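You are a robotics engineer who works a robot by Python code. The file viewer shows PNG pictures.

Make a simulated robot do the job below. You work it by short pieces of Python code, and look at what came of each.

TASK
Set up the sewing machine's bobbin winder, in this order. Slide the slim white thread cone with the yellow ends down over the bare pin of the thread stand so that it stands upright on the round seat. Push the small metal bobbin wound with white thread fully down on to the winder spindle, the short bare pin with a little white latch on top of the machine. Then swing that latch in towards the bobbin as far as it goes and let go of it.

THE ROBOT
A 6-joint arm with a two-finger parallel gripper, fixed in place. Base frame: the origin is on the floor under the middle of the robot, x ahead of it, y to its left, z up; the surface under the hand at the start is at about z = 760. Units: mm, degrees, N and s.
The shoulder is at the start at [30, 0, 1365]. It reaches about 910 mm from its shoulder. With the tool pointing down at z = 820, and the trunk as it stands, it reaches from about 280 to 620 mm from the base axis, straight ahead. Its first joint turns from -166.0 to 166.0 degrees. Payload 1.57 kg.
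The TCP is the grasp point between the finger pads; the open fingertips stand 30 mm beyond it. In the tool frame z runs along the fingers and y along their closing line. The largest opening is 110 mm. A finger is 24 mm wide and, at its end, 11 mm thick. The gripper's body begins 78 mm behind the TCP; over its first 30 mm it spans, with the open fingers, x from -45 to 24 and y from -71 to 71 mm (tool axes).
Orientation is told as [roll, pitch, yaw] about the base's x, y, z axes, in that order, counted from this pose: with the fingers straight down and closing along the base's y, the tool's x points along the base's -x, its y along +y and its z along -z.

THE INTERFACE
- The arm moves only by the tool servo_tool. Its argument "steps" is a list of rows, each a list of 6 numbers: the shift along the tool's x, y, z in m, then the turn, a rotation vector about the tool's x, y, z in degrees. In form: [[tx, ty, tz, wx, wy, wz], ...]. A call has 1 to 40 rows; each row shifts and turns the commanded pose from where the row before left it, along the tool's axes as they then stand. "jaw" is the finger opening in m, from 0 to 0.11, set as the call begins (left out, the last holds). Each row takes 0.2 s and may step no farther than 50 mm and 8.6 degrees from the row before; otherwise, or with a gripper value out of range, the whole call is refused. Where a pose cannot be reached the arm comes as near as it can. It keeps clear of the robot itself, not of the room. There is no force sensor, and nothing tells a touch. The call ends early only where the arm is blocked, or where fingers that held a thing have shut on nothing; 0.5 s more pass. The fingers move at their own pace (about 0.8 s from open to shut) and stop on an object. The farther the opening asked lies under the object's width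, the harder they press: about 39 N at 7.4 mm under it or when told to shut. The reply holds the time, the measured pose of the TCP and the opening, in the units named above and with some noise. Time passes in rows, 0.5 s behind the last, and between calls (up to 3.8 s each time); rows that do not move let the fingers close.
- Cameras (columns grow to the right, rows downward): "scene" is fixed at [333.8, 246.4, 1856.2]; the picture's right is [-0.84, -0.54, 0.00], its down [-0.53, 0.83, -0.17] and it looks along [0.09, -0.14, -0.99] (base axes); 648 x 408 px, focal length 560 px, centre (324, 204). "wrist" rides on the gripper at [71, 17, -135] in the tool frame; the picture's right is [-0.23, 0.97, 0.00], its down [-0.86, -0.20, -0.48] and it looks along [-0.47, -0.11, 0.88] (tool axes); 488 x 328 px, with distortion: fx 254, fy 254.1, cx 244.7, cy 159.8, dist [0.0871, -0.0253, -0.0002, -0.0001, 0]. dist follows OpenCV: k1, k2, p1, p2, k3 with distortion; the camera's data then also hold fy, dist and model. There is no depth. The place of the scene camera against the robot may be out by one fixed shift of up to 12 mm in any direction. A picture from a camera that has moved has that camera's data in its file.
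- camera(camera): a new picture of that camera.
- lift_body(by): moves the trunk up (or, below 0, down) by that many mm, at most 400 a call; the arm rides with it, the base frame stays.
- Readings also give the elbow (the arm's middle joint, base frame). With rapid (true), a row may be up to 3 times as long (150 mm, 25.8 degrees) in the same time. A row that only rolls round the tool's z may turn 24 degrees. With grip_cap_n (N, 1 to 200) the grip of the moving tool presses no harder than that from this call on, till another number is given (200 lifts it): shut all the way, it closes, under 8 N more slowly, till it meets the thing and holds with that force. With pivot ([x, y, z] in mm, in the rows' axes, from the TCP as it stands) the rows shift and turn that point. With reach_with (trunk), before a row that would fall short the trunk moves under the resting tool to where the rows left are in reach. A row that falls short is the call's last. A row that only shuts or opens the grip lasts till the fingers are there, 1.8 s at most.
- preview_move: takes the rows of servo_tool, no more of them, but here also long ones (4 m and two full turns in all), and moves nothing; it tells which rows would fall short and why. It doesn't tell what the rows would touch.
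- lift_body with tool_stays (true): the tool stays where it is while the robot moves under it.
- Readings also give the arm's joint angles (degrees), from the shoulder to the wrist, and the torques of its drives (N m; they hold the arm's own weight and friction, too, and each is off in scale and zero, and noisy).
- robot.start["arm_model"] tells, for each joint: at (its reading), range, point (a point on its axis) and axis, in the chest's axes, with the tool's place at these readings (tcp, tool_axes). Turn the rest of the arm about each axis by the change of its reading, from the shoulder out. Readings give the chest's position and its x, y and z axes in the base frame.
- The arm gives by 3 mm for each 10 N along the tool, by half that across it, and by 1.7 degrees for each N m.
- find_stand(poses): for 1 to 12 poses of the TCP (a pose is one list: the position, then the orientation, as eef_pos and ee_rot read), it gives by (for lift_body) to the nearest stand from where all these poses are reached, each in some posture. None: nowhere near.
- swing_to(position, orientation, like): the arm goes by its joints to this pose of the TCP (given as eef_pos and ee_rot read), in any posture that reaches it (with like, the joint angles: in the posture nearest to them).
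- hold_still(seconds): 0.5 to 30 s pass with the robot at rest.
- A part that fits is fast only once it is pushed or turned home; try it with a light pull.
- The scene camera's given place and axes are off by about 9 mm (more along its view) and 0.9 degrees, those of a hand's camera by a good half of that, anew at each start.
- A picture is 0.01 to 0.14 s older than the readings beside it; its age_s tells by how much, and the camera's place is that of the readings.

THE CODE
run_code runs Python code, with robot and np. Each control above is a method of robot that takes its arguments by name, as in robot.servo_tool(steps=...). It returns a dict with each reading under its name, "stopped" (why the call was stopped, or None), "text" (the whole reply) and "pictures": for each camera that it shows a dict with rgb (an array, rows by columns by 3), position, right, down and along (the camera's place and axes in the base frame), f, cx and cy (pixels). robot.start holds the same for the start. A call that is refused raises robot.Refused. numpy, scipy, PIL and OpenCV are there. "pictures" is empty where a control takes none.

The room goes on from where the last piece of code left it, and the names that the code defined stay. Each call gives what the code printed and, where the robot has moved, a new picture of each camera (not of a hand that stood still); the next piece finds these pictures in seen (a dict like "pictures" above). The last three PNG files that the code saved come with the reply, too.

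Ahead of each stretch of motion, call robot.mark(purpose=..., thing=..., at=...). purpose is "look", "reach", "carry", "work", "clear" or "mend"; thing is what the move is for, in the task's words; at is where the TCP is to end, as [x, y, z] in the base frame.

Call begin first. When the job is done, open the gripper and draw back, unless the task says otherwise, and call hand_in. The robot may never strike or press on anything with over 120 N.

Request:
begin()

```text
The code runs in /workdir/runs/start0.
clock: 0.0
eef_pos: [521.4, 74.1, 1303.2]
ee_rot: [-0.1, 0.0, 0.0]
grip_width: 110.2
joint angles: [-8.5, 28.2, 0.0, 87.3, -21.3, 76.0, -12.8]
joint torques: [-0.52, -18.36, -0.76, -7.14, -0.01, -0.1, -0.01]
elbow: [222.1, 29.3, 1650.9]
trunk travel left (down, up): [-358.0, 232.0]
chest position: [1.6, -0.5, 1365.4]
chest axes: [[1.0, 0.0, 0.0], [0.0, 1.0, 0.0], [0.0, 0.0, 1.0]]
at 0 s; pictures: scene, wrist
```

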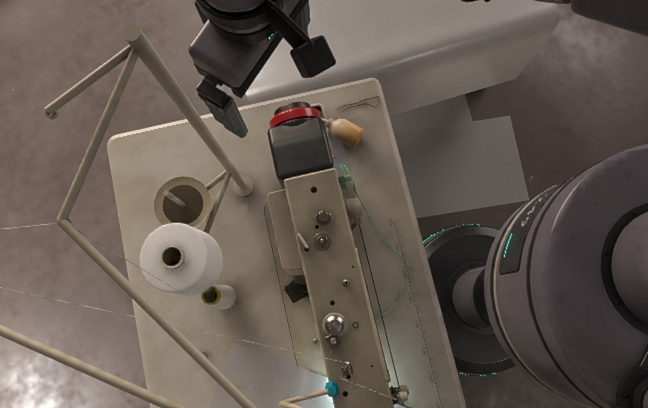

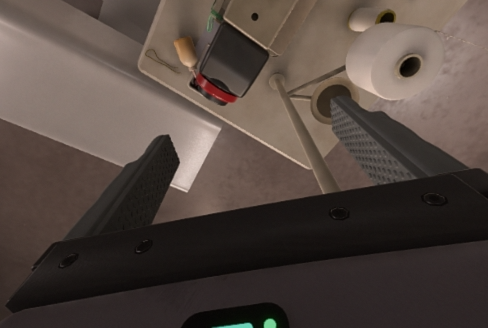

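```python
from PIL import Image
import cv2, pprint
s=robot.start
for k,v in s.items():
    if k!='pictures': print(k, v)
for c,p in s['pictures'].items():
    print(c,{k:v for k,v in p.items() if k!='rgb'})
im=Image.fromarray(s['pictures']['scene']['rgb'])
im.resize((1944,1224),Image.LANCZOS).save('a.png')
im=Image.fromarray(s['pictures']['wrist']['rgb'])
im.resize((1952,1312),Image.LANCZOS).save('b.png')
```

```text
stopped None
text clock: 0.0
eef_pos: [521.4, 74.1, 1303.2]
ee_rot: [-0.1, 0.0, 0.0]
grip_width: 110.2
joint angles: [-8.5, 28.2, 0.0, 87.3, -21.3, 76.0, -12.8]
joint torques: [-0.52, -18.36, -0.76, -7.14, -0.01, -0.1, -0.01]
elbow: [222.1, 29.3, 1650.9]
trunk travel left (down, up): [-358.0, 232.0]
chest position: [1.6, -0.5, 1365.4]
chest axes: [[1.0, 0.0, 0.0], [0.0, 1.0, 0.0], [0.0, 0.0, 1.0]]
clock 0.0
eef_pos [521.4, 74.1, 1303.2]
ee_rot [-0.1, 0.0, 0.0]
grip_width 110.2
joint angles [-8.5, 28.2, 0.0, 87.3, -21.3, 76.0, -12.8]
joint torques [-0.52, -18.36, -0.76, -7.14, -0.01, -0.1, -0.01]
elbow [222.1, 29.3, 1650.9]
trunk travel left (down, up) [-358.0, 232.0]
chest position [1.6, -0.5, 1365.4]
chest axes [[1.0, 0.0, 0.0], [0.0, 1.0, 0.0], [0.0, 0.0, 1.0]]
arm_model {'at': [-8.53, 28.24, 0.0, 87.33, -21.34, 75.99, -12.81], 'range': [[-164.0, 164.0], [-84.0, 118.0], [0.0, 0.0], [2.0, 147.0], [-164.0, 164.0], [-164.0, 164.0], [-172.0, 172.0]], 'point': [[30.0, 0.0, -161.9], [30.0, 0.0, 0.0], [78.2, 7.2, 90.7], [222.4, 28.9, 285.1], [328.4, 44.8, 274.2], [520.6, 73.6, 181.2], [520.6, 73.6, 111.2]], 'axis': [[0.0, 0.0, -1.0], [-0.1484, 0.9889, 0.0], [0.0, 0.0, 0.0], [-0.1484, 0.9889, 0.0], [0.892, 0.1339, -0.4318], [0.1919, 0.8444, -0.5002], [-0.0001, 0.0, -1.0]], 'slides': [False, False, False, False, False, False, False], 'tcp': [520.6, 73.6, -61.8], 'tool_axes':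 [[-1.0, 0.0, 0.0001], [0.0, 1.0, 0.0], [-0.0001, 0.0, -1.0]]}
scene {'position': array([ 333.8,  246.4, 1856.2]), 'right': array([-0.8444, -0.5358,  0.    ]), 'down': array([-0.5284,  0.8328, -0.165 ]), 'along': array([ 0.0884, -0.1393, -0.9863]), 'f': 560.5, 'cx': 324.0, 'cy': 204.0, 'age_s': 0.107}
wrist {'position': array([ 448.1,   92. , 1439.6]), 'right': array([ 0.2282,  0.9736, -0.0012]), 'down': array([ 0.8545, -0.1997,  0.4795]), 'along': array([ 0.4666, -0.1103, -0.8775]), 'f': 254.0, 'cx': 244.7, 'cy': 159.8, 'fy': 254.1, 'dist': array([ 0.0871, -0.0253, -0.0002, -0.0001,  0.    ]), 'model': 'radial', 'age_s': 0.04}
at 0 s; pictures: a.png, b.png
```

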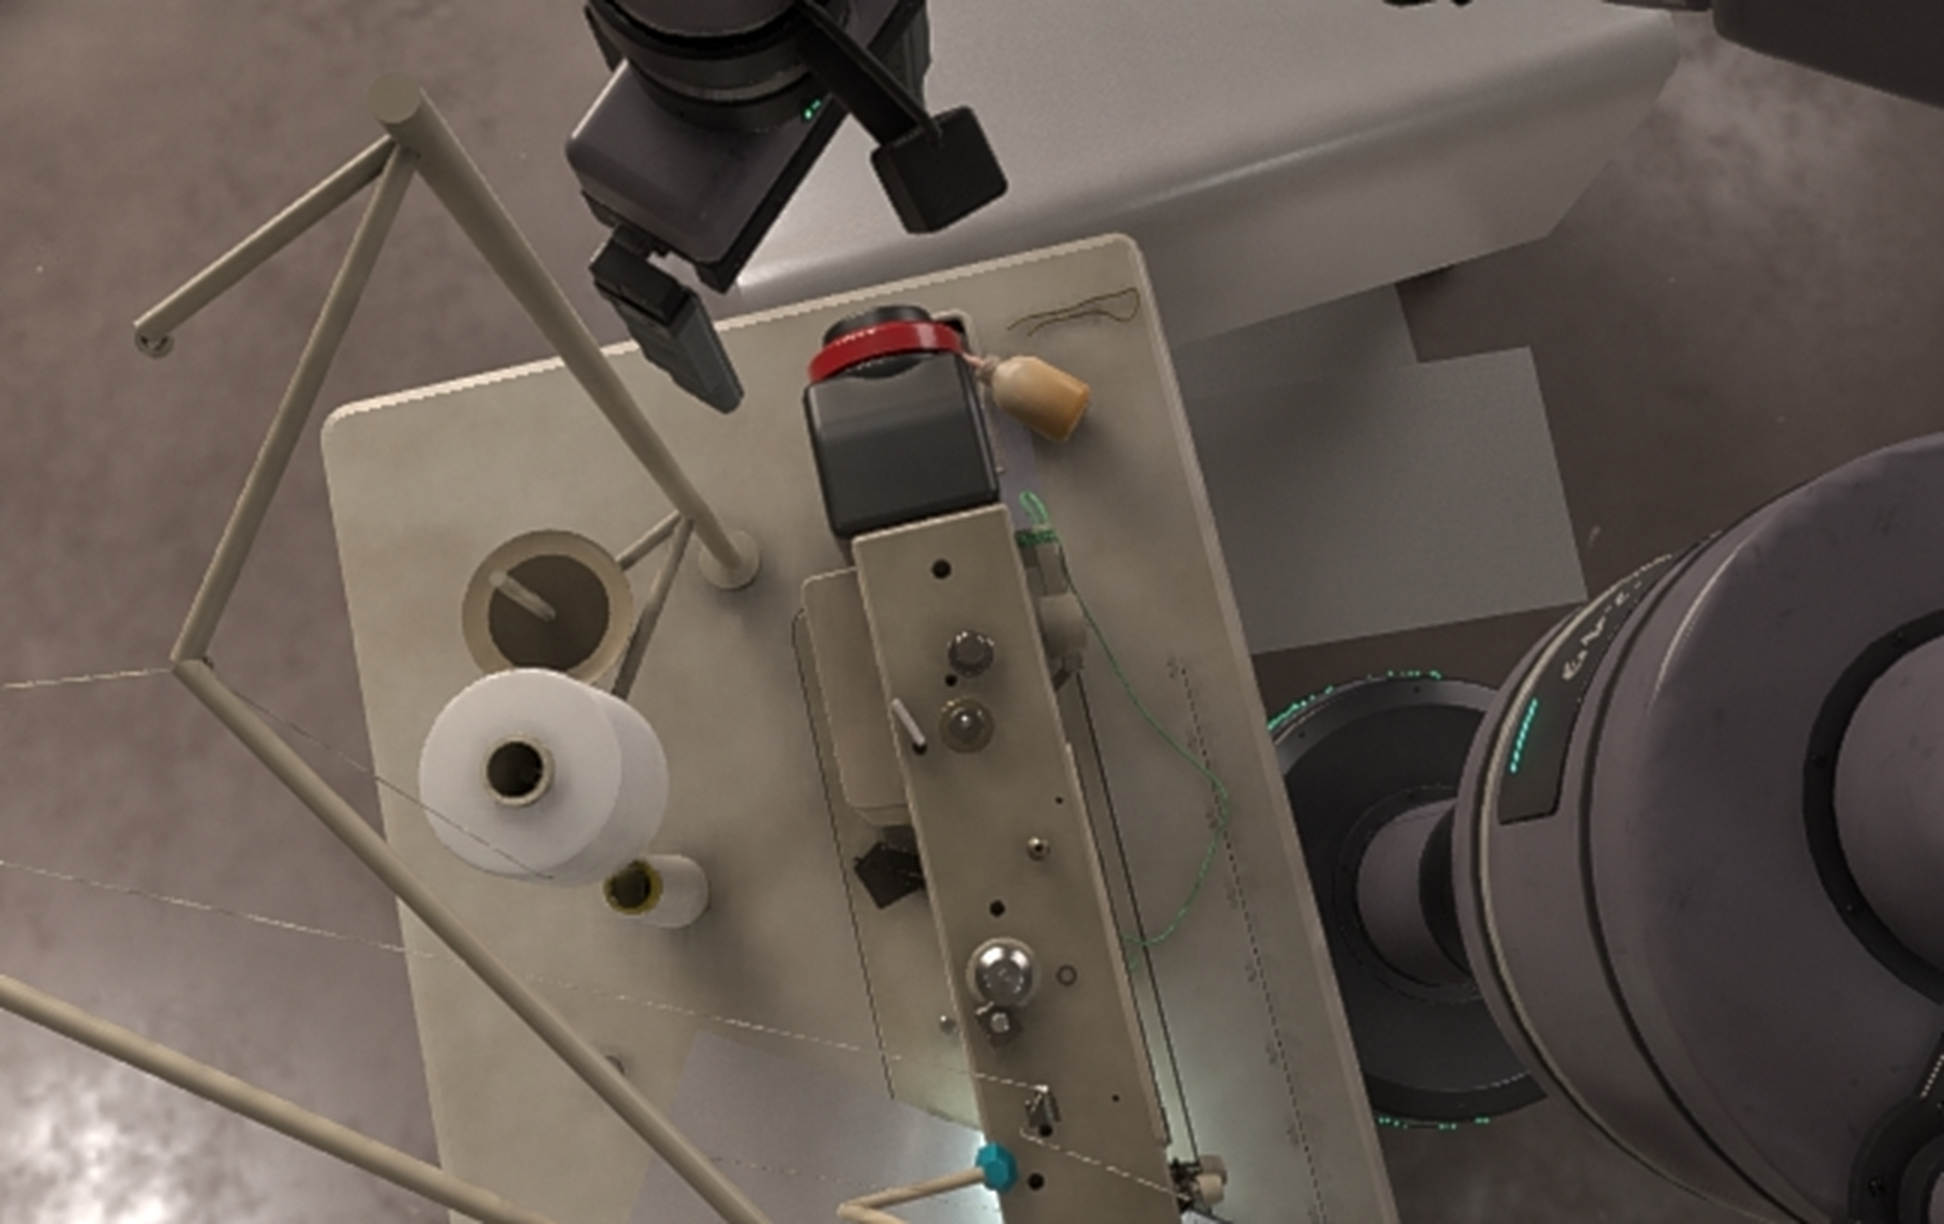

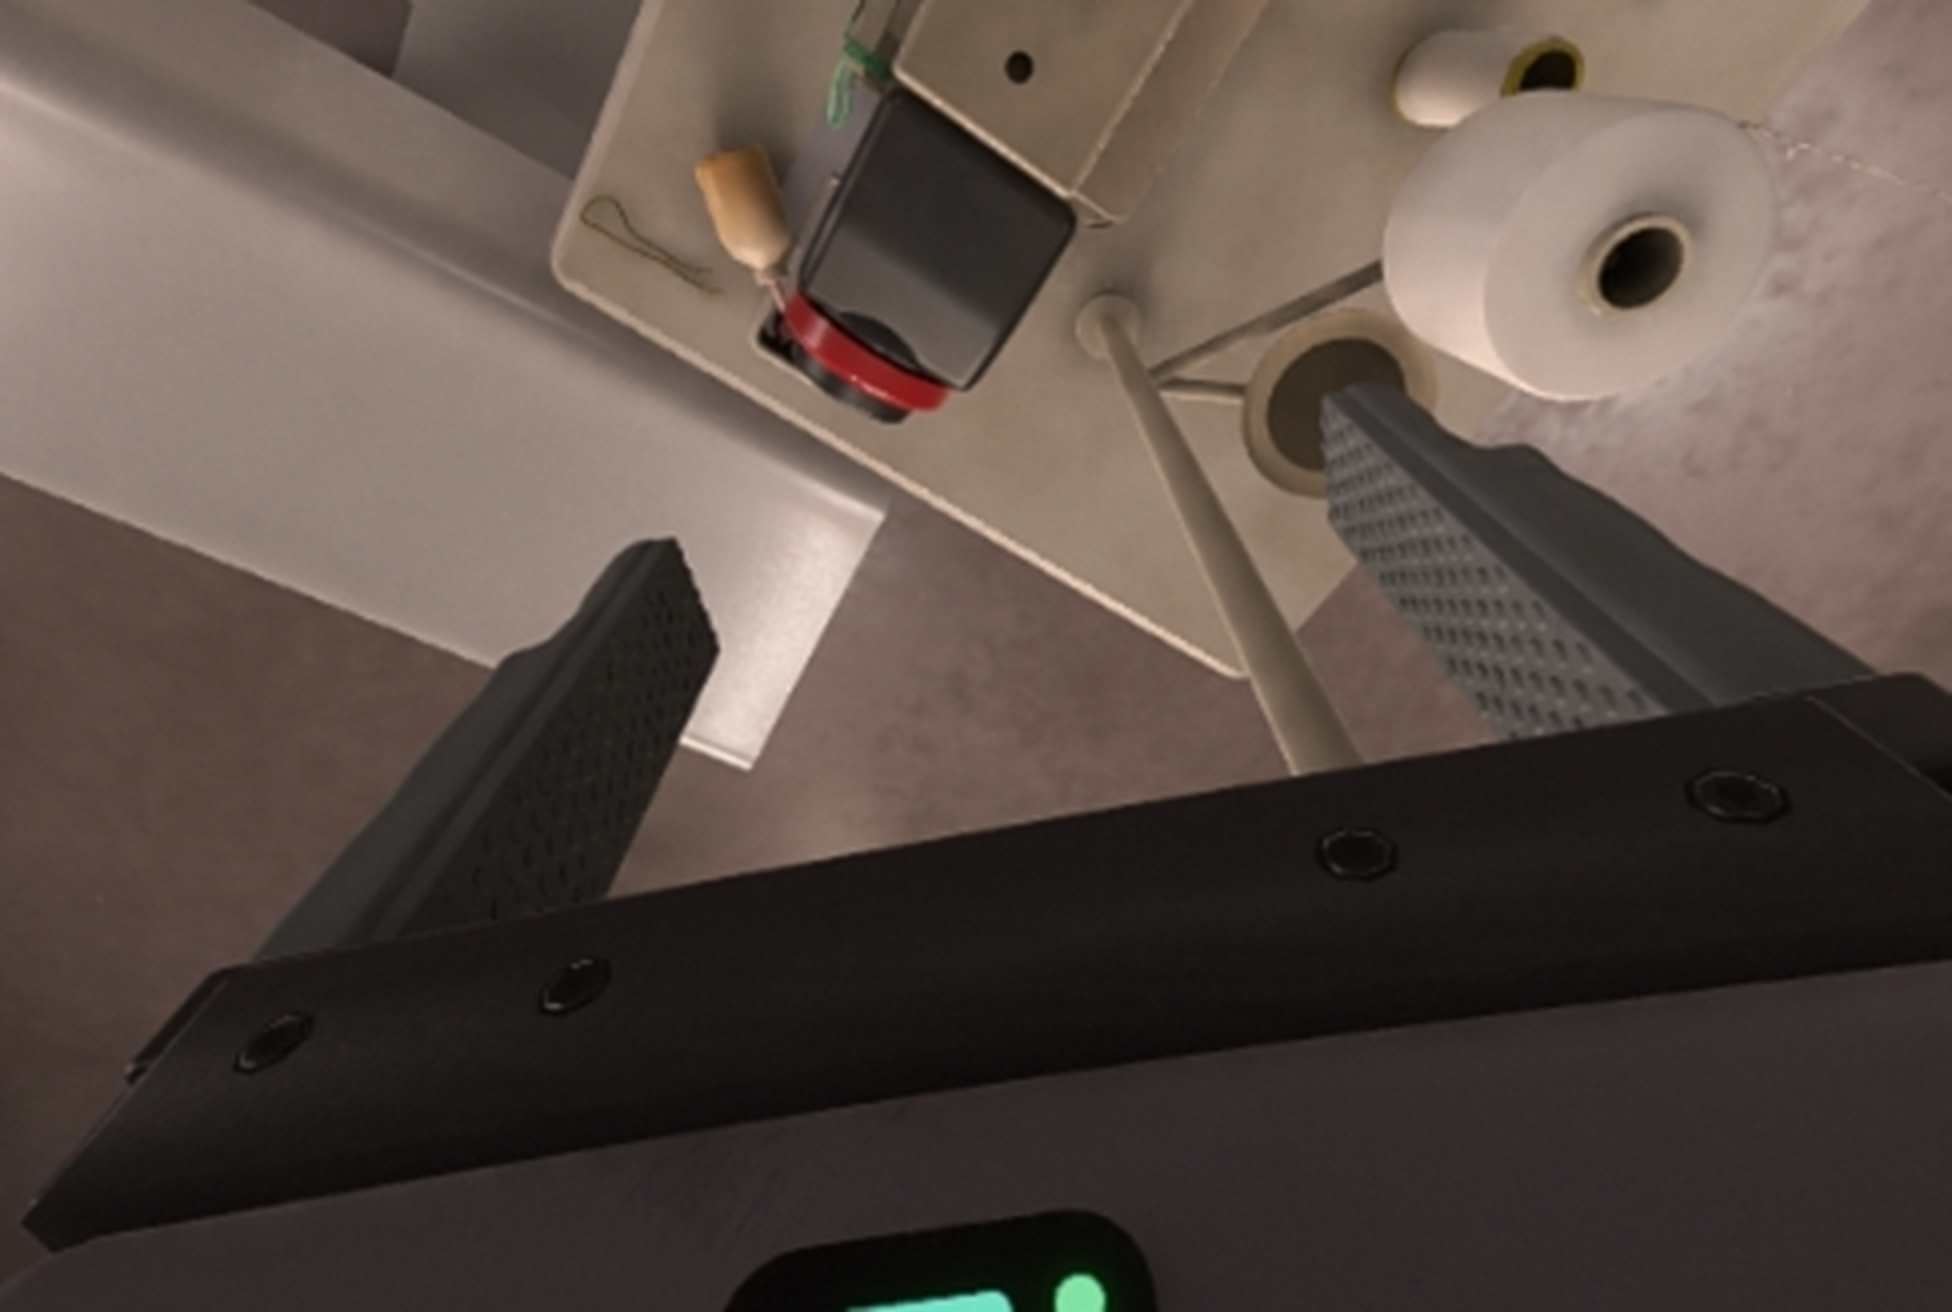

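```python
from scipy.spatial.transform import Rotation as Rot
def grab(cam,n=6):
    ps=[robot.camera(camera=cam) for i in range(n)]
    p=dict(ps[-1]['pictures'][cam])
    p['rgb']=np.mean([q['pictures'][cam]['rgb'].astype(float) for q in ps],0)
    for k in ['position','right','down','along']:
        p[k]=np.mean([q['pictures'][cam][k] for q in ps],0)
    return p
def crop(p,x0,y0,x1,y1,sc,fn,grid=10,gain=1.0,pts=None):
    a=np.clip(p['rgb'][y0:y1,x0:x1].astype(float)*gain,0,255).astype(np.uint8)
    a=cv2.resize(a,None,fx=sc,fy=sc,interpolation=cv2.INTER_CUBIC)
    a=np.ascontiguousarray(a)
    if grid:
        for x in range((x0//grid+1)*grid,x1,grid):
            X=int((x-x0+0.5)*sc); cv2.line(a,(X,0),(X,8),(255,255,0),1); cv2.putText(a,str(x),(X-12,20),0,0.38,(255,255,0),1)
        for y in range((y0//grid+1)*grid,y1,grid):
            Y=int((y-y0+0.5)*sc); cv2.line(a,(0,Y),(8,Y),(255,255,0),1); cv2.putText(a,str(y),(10,Y+4),0,0.38,(255,255,0),1)
    if pts is not None:
        for q in pts:
            cv2.circle(a,(int(round((q[0]-x0+0.5)*sc-0.5)),int(round((q[1]-y0+0.5)*sc-0.5))),1,(0,255,0),-1)
    Image.fromarray(a).save(fn)
def ray(p,u,v):
    if 'dist' in p:
        K=np.array([[p['f'],0,p['cx']],[0,p['fy'],p['cy']],[0,0,1]])
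        x,y=cv2.undistortPoints(np.array([[[u,v]]],float),K,p['dist'])[0,0]
    else: x,y=(u-p['cx'])/p['f'],(v-p['cy'])/p['f']
    d=x*p['right']+y*p['down']+p['along']
    return np.array(p['position'],float),d/np.linalg.norm(d)
def atz(p,u,v,z):
    o,d=ray(p,u,v); return o+d*(z-o[2])/d[2]
def proj(p,P):
    P=np.atleast_2d(P)-p['position']
    z=P@p['along']; x=P@p['right']/z; y=P@p['down']/z
    if 'dist' in p:
        k1,k2,p1,p2,k3=p['dist']; r2=x*x+y*y; k=1+k1*r2+k2*r2*r2
        x,y=x*k+2*p1*x*y+p2*(r2+2*x*x), y*k+p1*(r2+2*y*y)+2*p2*x*y
    return np.stack([x*p['f']+p['cx'],y*p.get('fy',p['f'])+p['cy']],1)
def tri(obs):
    A=np.zeros((3,3));b=np.zeros(3);rs=[ray(*o) for o in obs]
    for o,d in rs:
        M=np.eye(3)-np.outer(d,d);A+=M;b+=M@o
    P=np.linalg.solve(A,b)
    return P.round(1),[round(float(np.linalg.norm(np.cross(P-o,d))),1) for o,d in rs]
S0=grab('scene',8);W0=grab('wrist',8)
print(robot.camera(camera='scene')['text'])
crop(S0,280,170,380,290,10,'a.png',gain=1.3)
crop(S0,290,270,420,408,9,'b.png',gain=1.2)
crop(S0,130,160,270,380,6,'c.png',gain=1.2)
```

```text
taken
at 0 s; pictures: a.png, b.png, c.png
```

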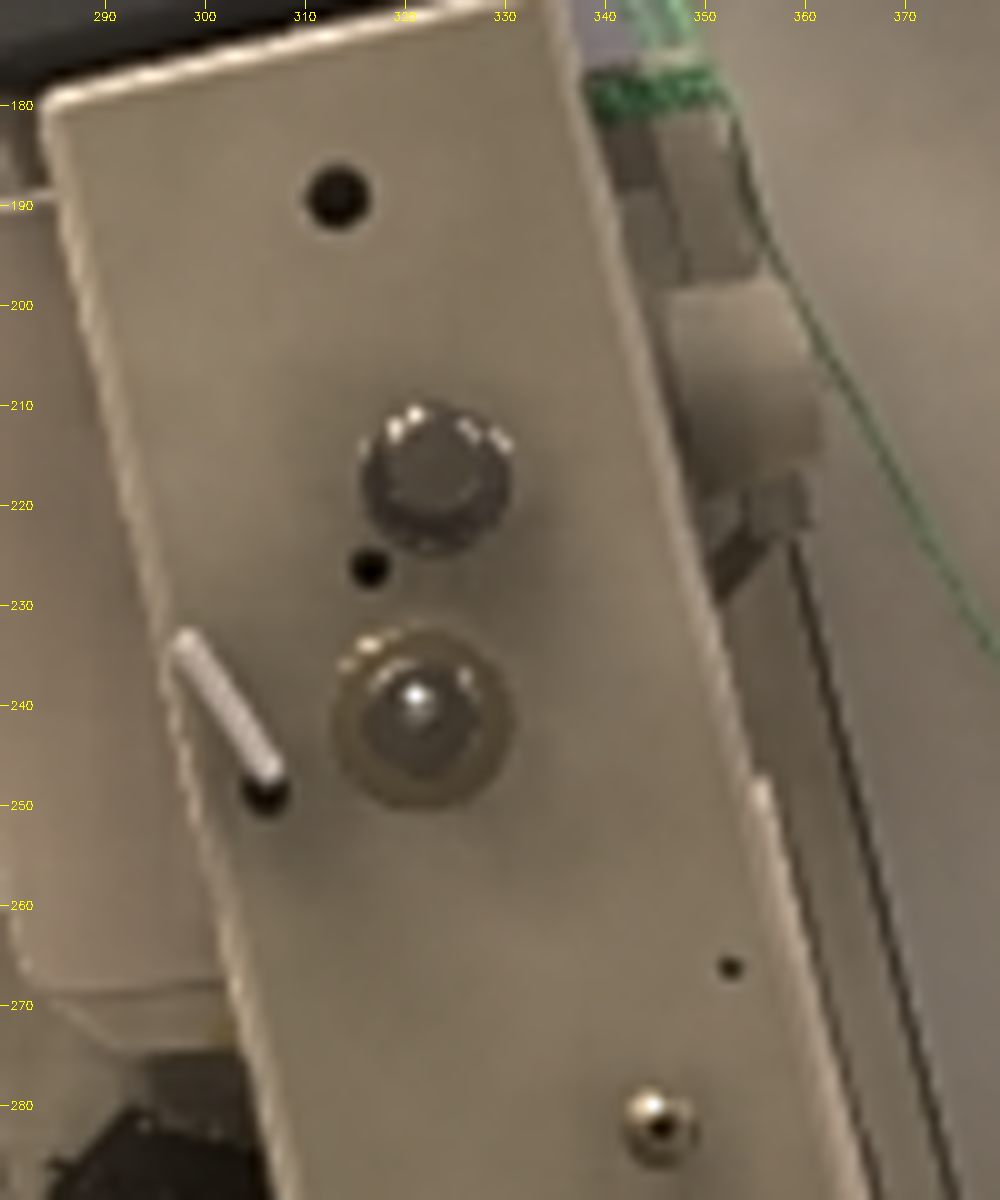

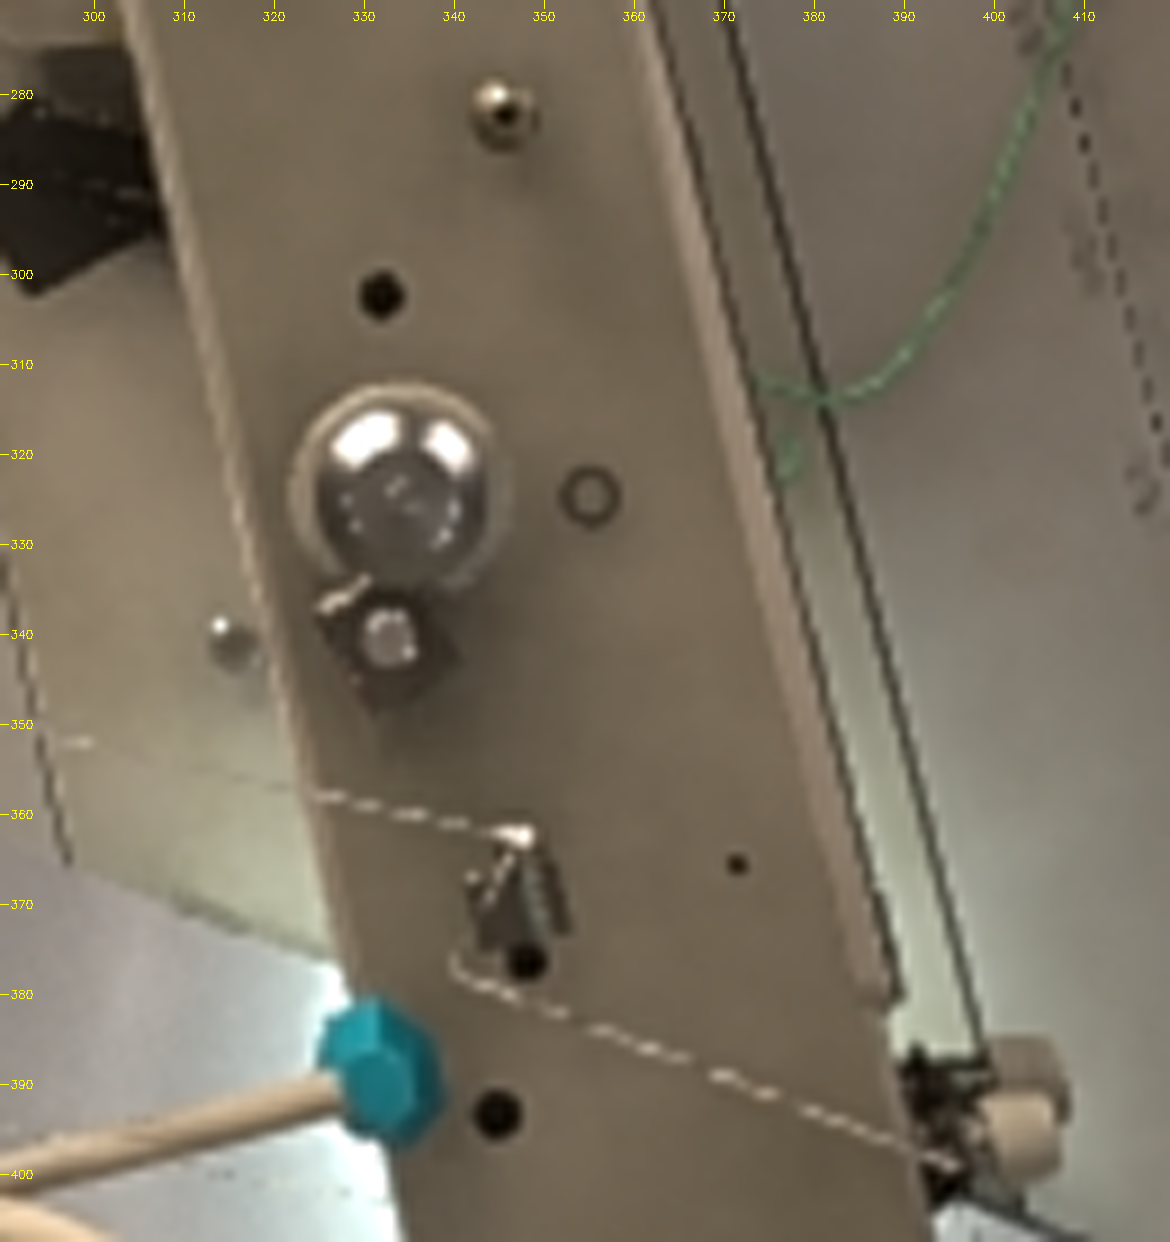

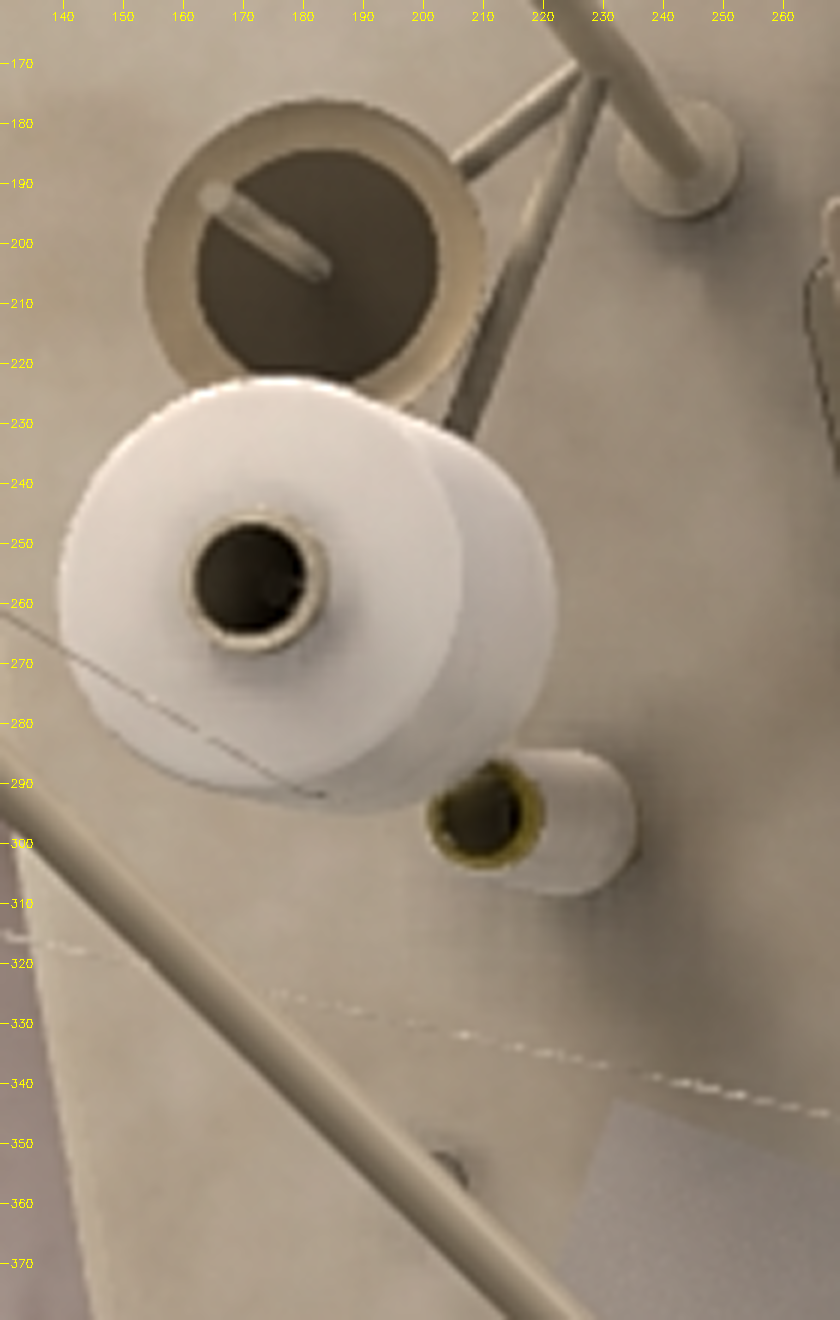

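```python
crop(W0,250,0,488,200,6,'a.png',gain=1.3)
crop(W0,130,0,330,130,7,'b.png',gain=1.4)
crop(S0,0,0,280,408,4,'c.png',gain=1.2,grid=20)
```

```text
at 0 s; pictures: a.png, b.png, c.png
```

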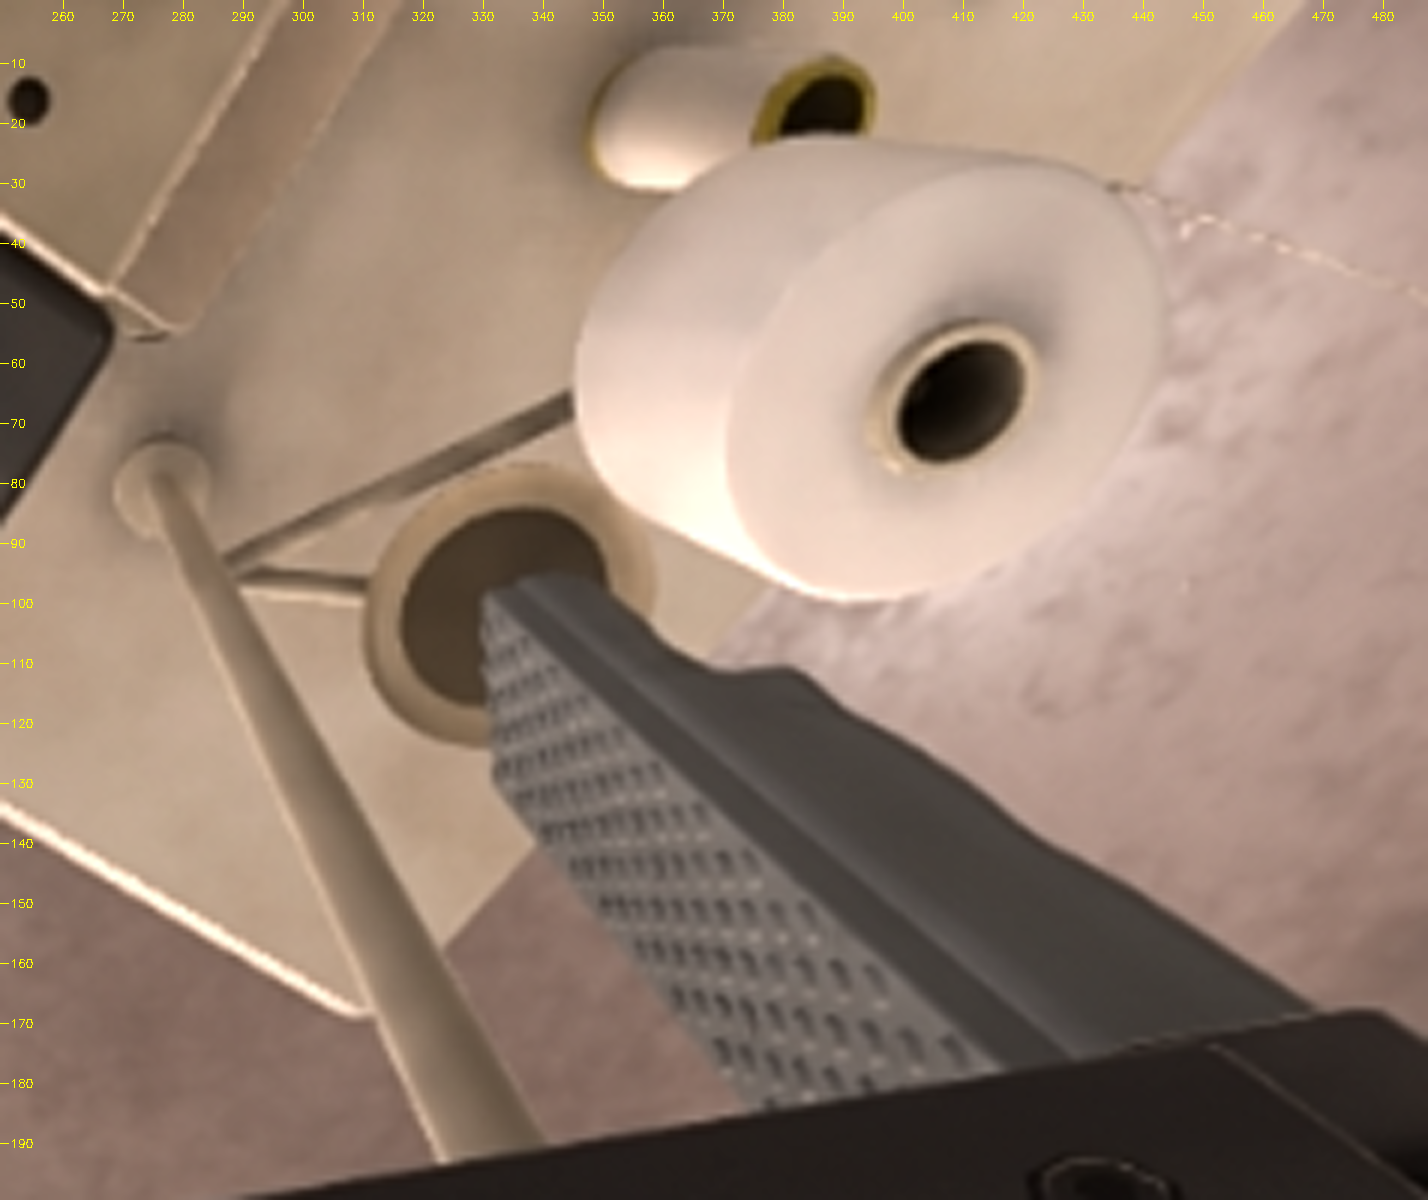

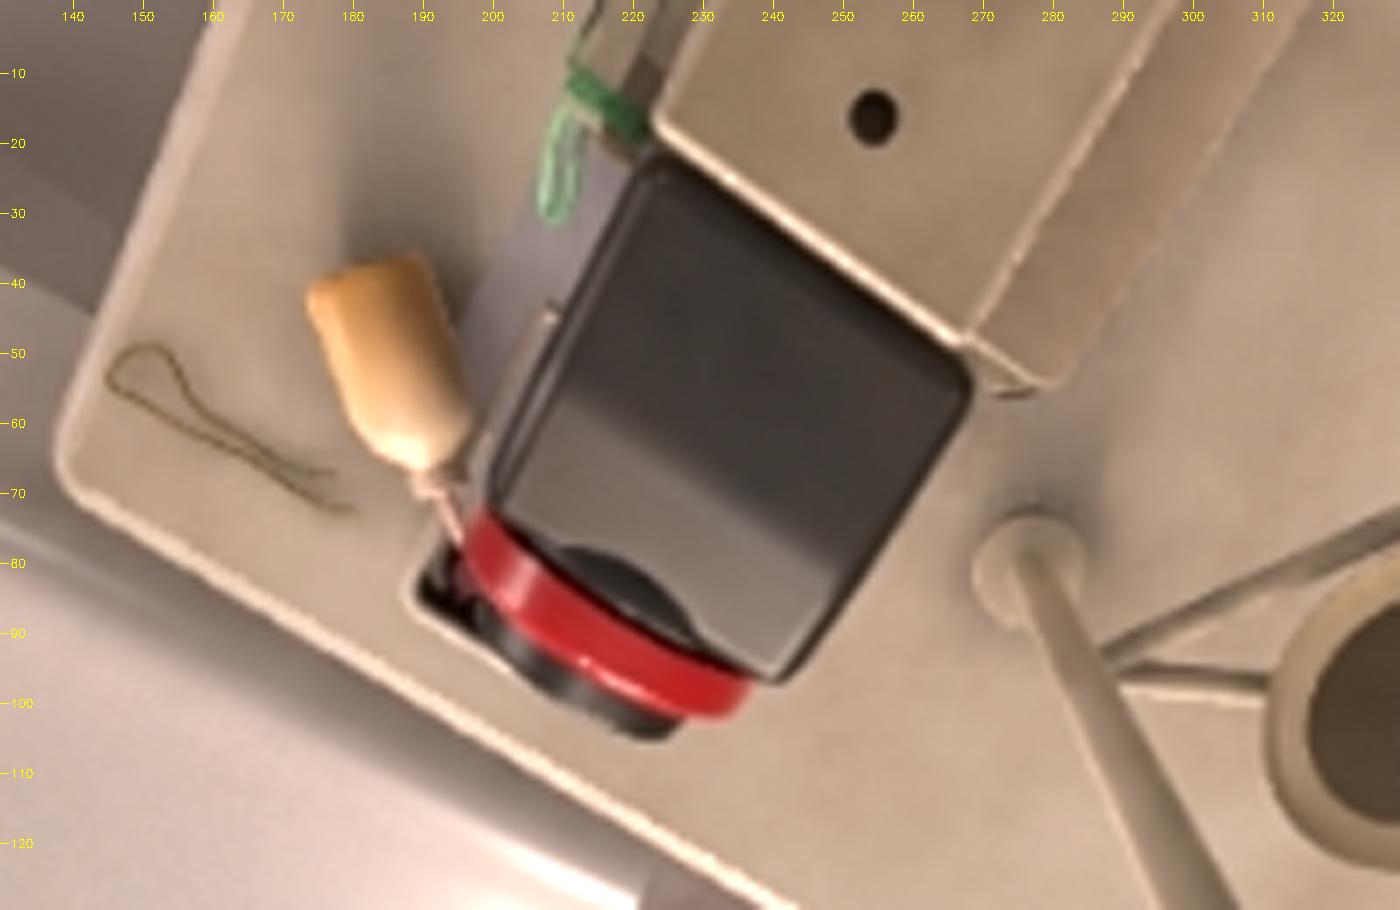

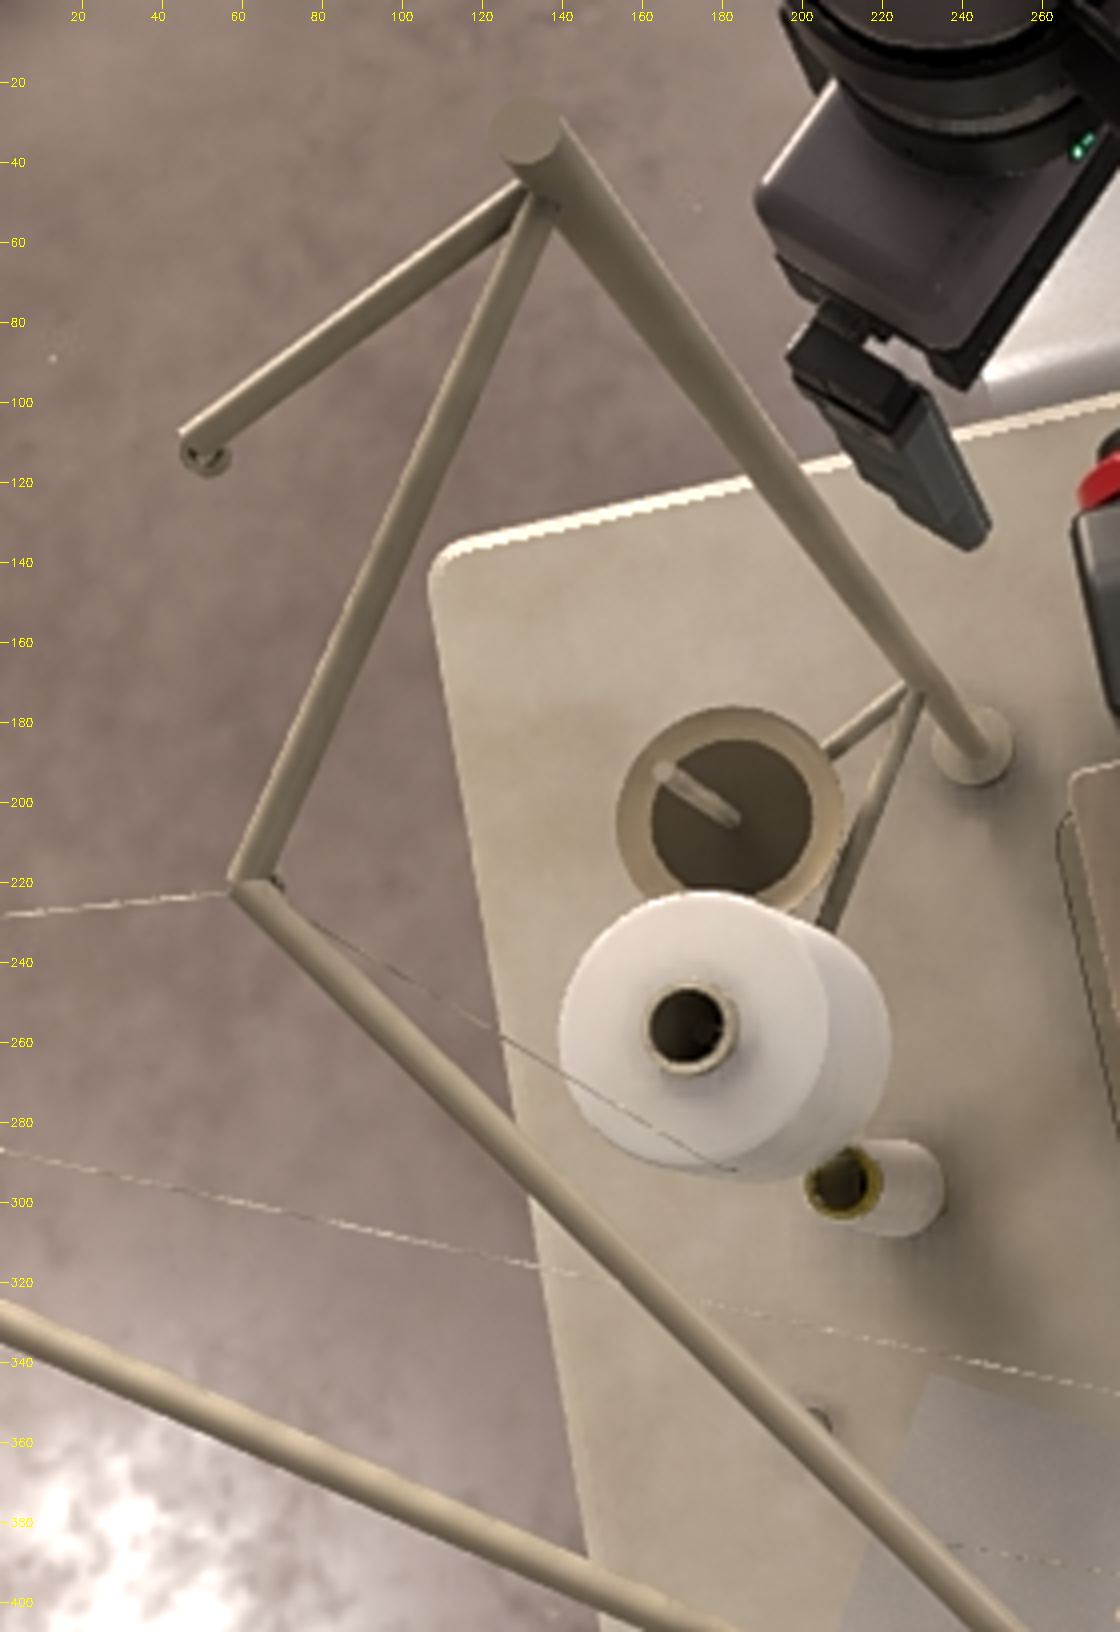

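```python
np.set_printoptions(precision=2,suppress=True)
L={'hole':((313.3,189.2),(254.3,16.3)),'slimtop':((210.3,295.0),(385.6,18.8)),'bigtop':((171.2,255.7),(409.8,66.2)),
'seat':((182.6,204.2),(333.5,100.5)),'foot':((242.7,185.5),(276.5,81)),'junction':((229,169),(286,95)),
'mc1':((284.2,179.6),(267,48.5)),'mc2':((334.6,168.6),(223.5,17.8)),'tc1':((109.5,138.8),(310,169)),'tc2':((377.5,79.3),(138.5,68.5)),'slimbase':((224,296.5),(360,20))}
for k,(a,b) in L.items(): print(k,tri([(S0,*a),(W0,*b)]), atz(S0,*a,760),atz(W0,*b,760))
print('bobbin?',atz(S0,202,356.5,768))
for z in [1300,1350,1400,1450,1500]:
    print(z,'poletop',atz(S0,130.5,32.5,z),'junc',atz(S0,138,42,z),'end1',atz(S0,47,110,z),'end2',atz(S0,61,221,z),'rodend',atz(S0,250,408,z))
for z in [850,880,900,920,950,980,1000]: print(z,'pin',atz(S0,165.5,192,z),atz(S0,182.6,204.2,z), 'spindle',atz(S0,321.7,241.3,z))
```

```text
hole (array([447.4, 106.2, 935. ]), [2.9, 2.9]) [466.06  77.76 760.  ] [450.49 113.26 760.  ]
slimtop (array([509. , 349.2, 870.1]), [5.9, 5.9]) [521.97 359.58 760.  ] [527.8 400.6 760. ]
bigtop (array([ 562.7,  315.4, 1027.9]), [5.5, 5.5]) [629.17 337.88 760.  ] [646.74 461.55 760.  ]
seat (array([633.4, 241.7, 896.2]), [6.2, 6.2]) [668.58 242.14 760.  ] [687.88 278.54 760.  ]
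foot (array([606.5, 142.6, 712.4]), [6.3, 6.3]) [588.97 146.86 760.  ] [602.19 139.62 760.  ]
junction (array([601.7, 146.1, 887.2]), [5.1, 5.1]) [630.89 133.53 760.  ] [643.47 158.21 760.  ]
mc1 (array([498.9, 118.5, 936.2]), [4.2, 4.2]) [525.65  92.45 760.  ] [522.05 129.56 760.  ]
mc2 (array([437.9,  53. , 913.6]), [2.6, 2.6]) [452.65  19.46 760.  ] [437.3   43.87 760.  ]
tc1 (array([887.3, 204.1, 743.8]), [10.7, 10.7]) [869.95 211.12 760.  ] [886.97 195.78 760.  ]
tc2 (array([ 509.4, -279.4,  540.6]), [5.1, 5.1]) [ 478.51 -187.33  760.  ] [ 495.82 -192.72  760.  ]
slimbase (array([509.5, 351.3, 739.2]), [8.4, 8.4]) [498.03 347.78 760.  ] [515.78 345.5  760.  ]
bobbin? [469.33 461.58 768.  ]
1300 poletop [ 655.69  122.1  1300.  ] junc [ 642.73  126.58 1300.  ] end1 [ 678.63  238.18 1300.  ] end2 [ 596.71  323.47 1300.  ] rodend [ 337.82  371.08 1300.  ]
1350 poletop [ 626.76  133.27 1350.  ] junc [ 614.96  137.35 1350.  ] end1 [ 647.63  238.92 1350.  ] end2 [ 573.08  316.55 1350.  ] rodend [ 337.46  359.87 1350.  ]
1400 poletop [ 597.82  144.44 1400.  ] junc [ 587.19  148.12 1400.  ] end1 [ 616.63  239.65 1400.  ] end2 [ 549.44  309.62 1400.  ] rodend [ 337.1   348.66 1400.  ]
1450 poletop [ 568.88  155.62 1450.  ] junc [ 559.42  158.89 1450.  ] end1 [ 585.63  240.39 1450.  ] end2 [ 525.81  302.69 1450.  ] rodend [ 336.74  337.45 1450.  ]
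1500 poletop [ 539.95  166.79 1500.  ] junc [ 531.64  169.67 1500.  ] end1 [ 554.63  241.13 1500.  ] end2 [ 502.17  295.76 1500.  ] rodend [ 336.38  326.24 1500.  ]
850 pin [680.37 240.65 850.  ] [641.09 242.49 850.  ] spindle [391.01 163.99 850.  ]
880 pin [670.03 240.82 880.  ] [631.93 242.61 880.  ] spindle [389.3  166.45 880.  ]
900 pin [663.14 240.94 900.  ] [625.82 242.68 900.  ] spindle [388.17 168.08 900.  ]
920 pin [656.26 241.05 920.  ] [619.71 242.76 920.  ] spindle [387.03 169.72 920.  ]
950 pin [645.92 241.22 950.  ] [610.55 242.88 950.  ] spindle [385.32 172.18 950.  ]
980 pin [635.59 241.39 980.  ] [601.39 242.99 980.  ] spindle [383.62 174.64 980.  ]
1000 pin [ 628.7   241.51 1000.  ] [ 595.28  243.07 1000.  ] spindle [ 382.48  176.27 1000.  ]
at 0 s; pictures: none, as the robot has not moved
```

```python
crop(S0,180,0,345,145,8,'a.png',gain=1.8)
crop(S0,300,70,400,160,10,'b.png',gain=1.3)
crop(W0,40,110,220,260,7,'c.png',gain=2.8)
```

```text
at 0 s; pictures: a.png, b.png, c.png
```

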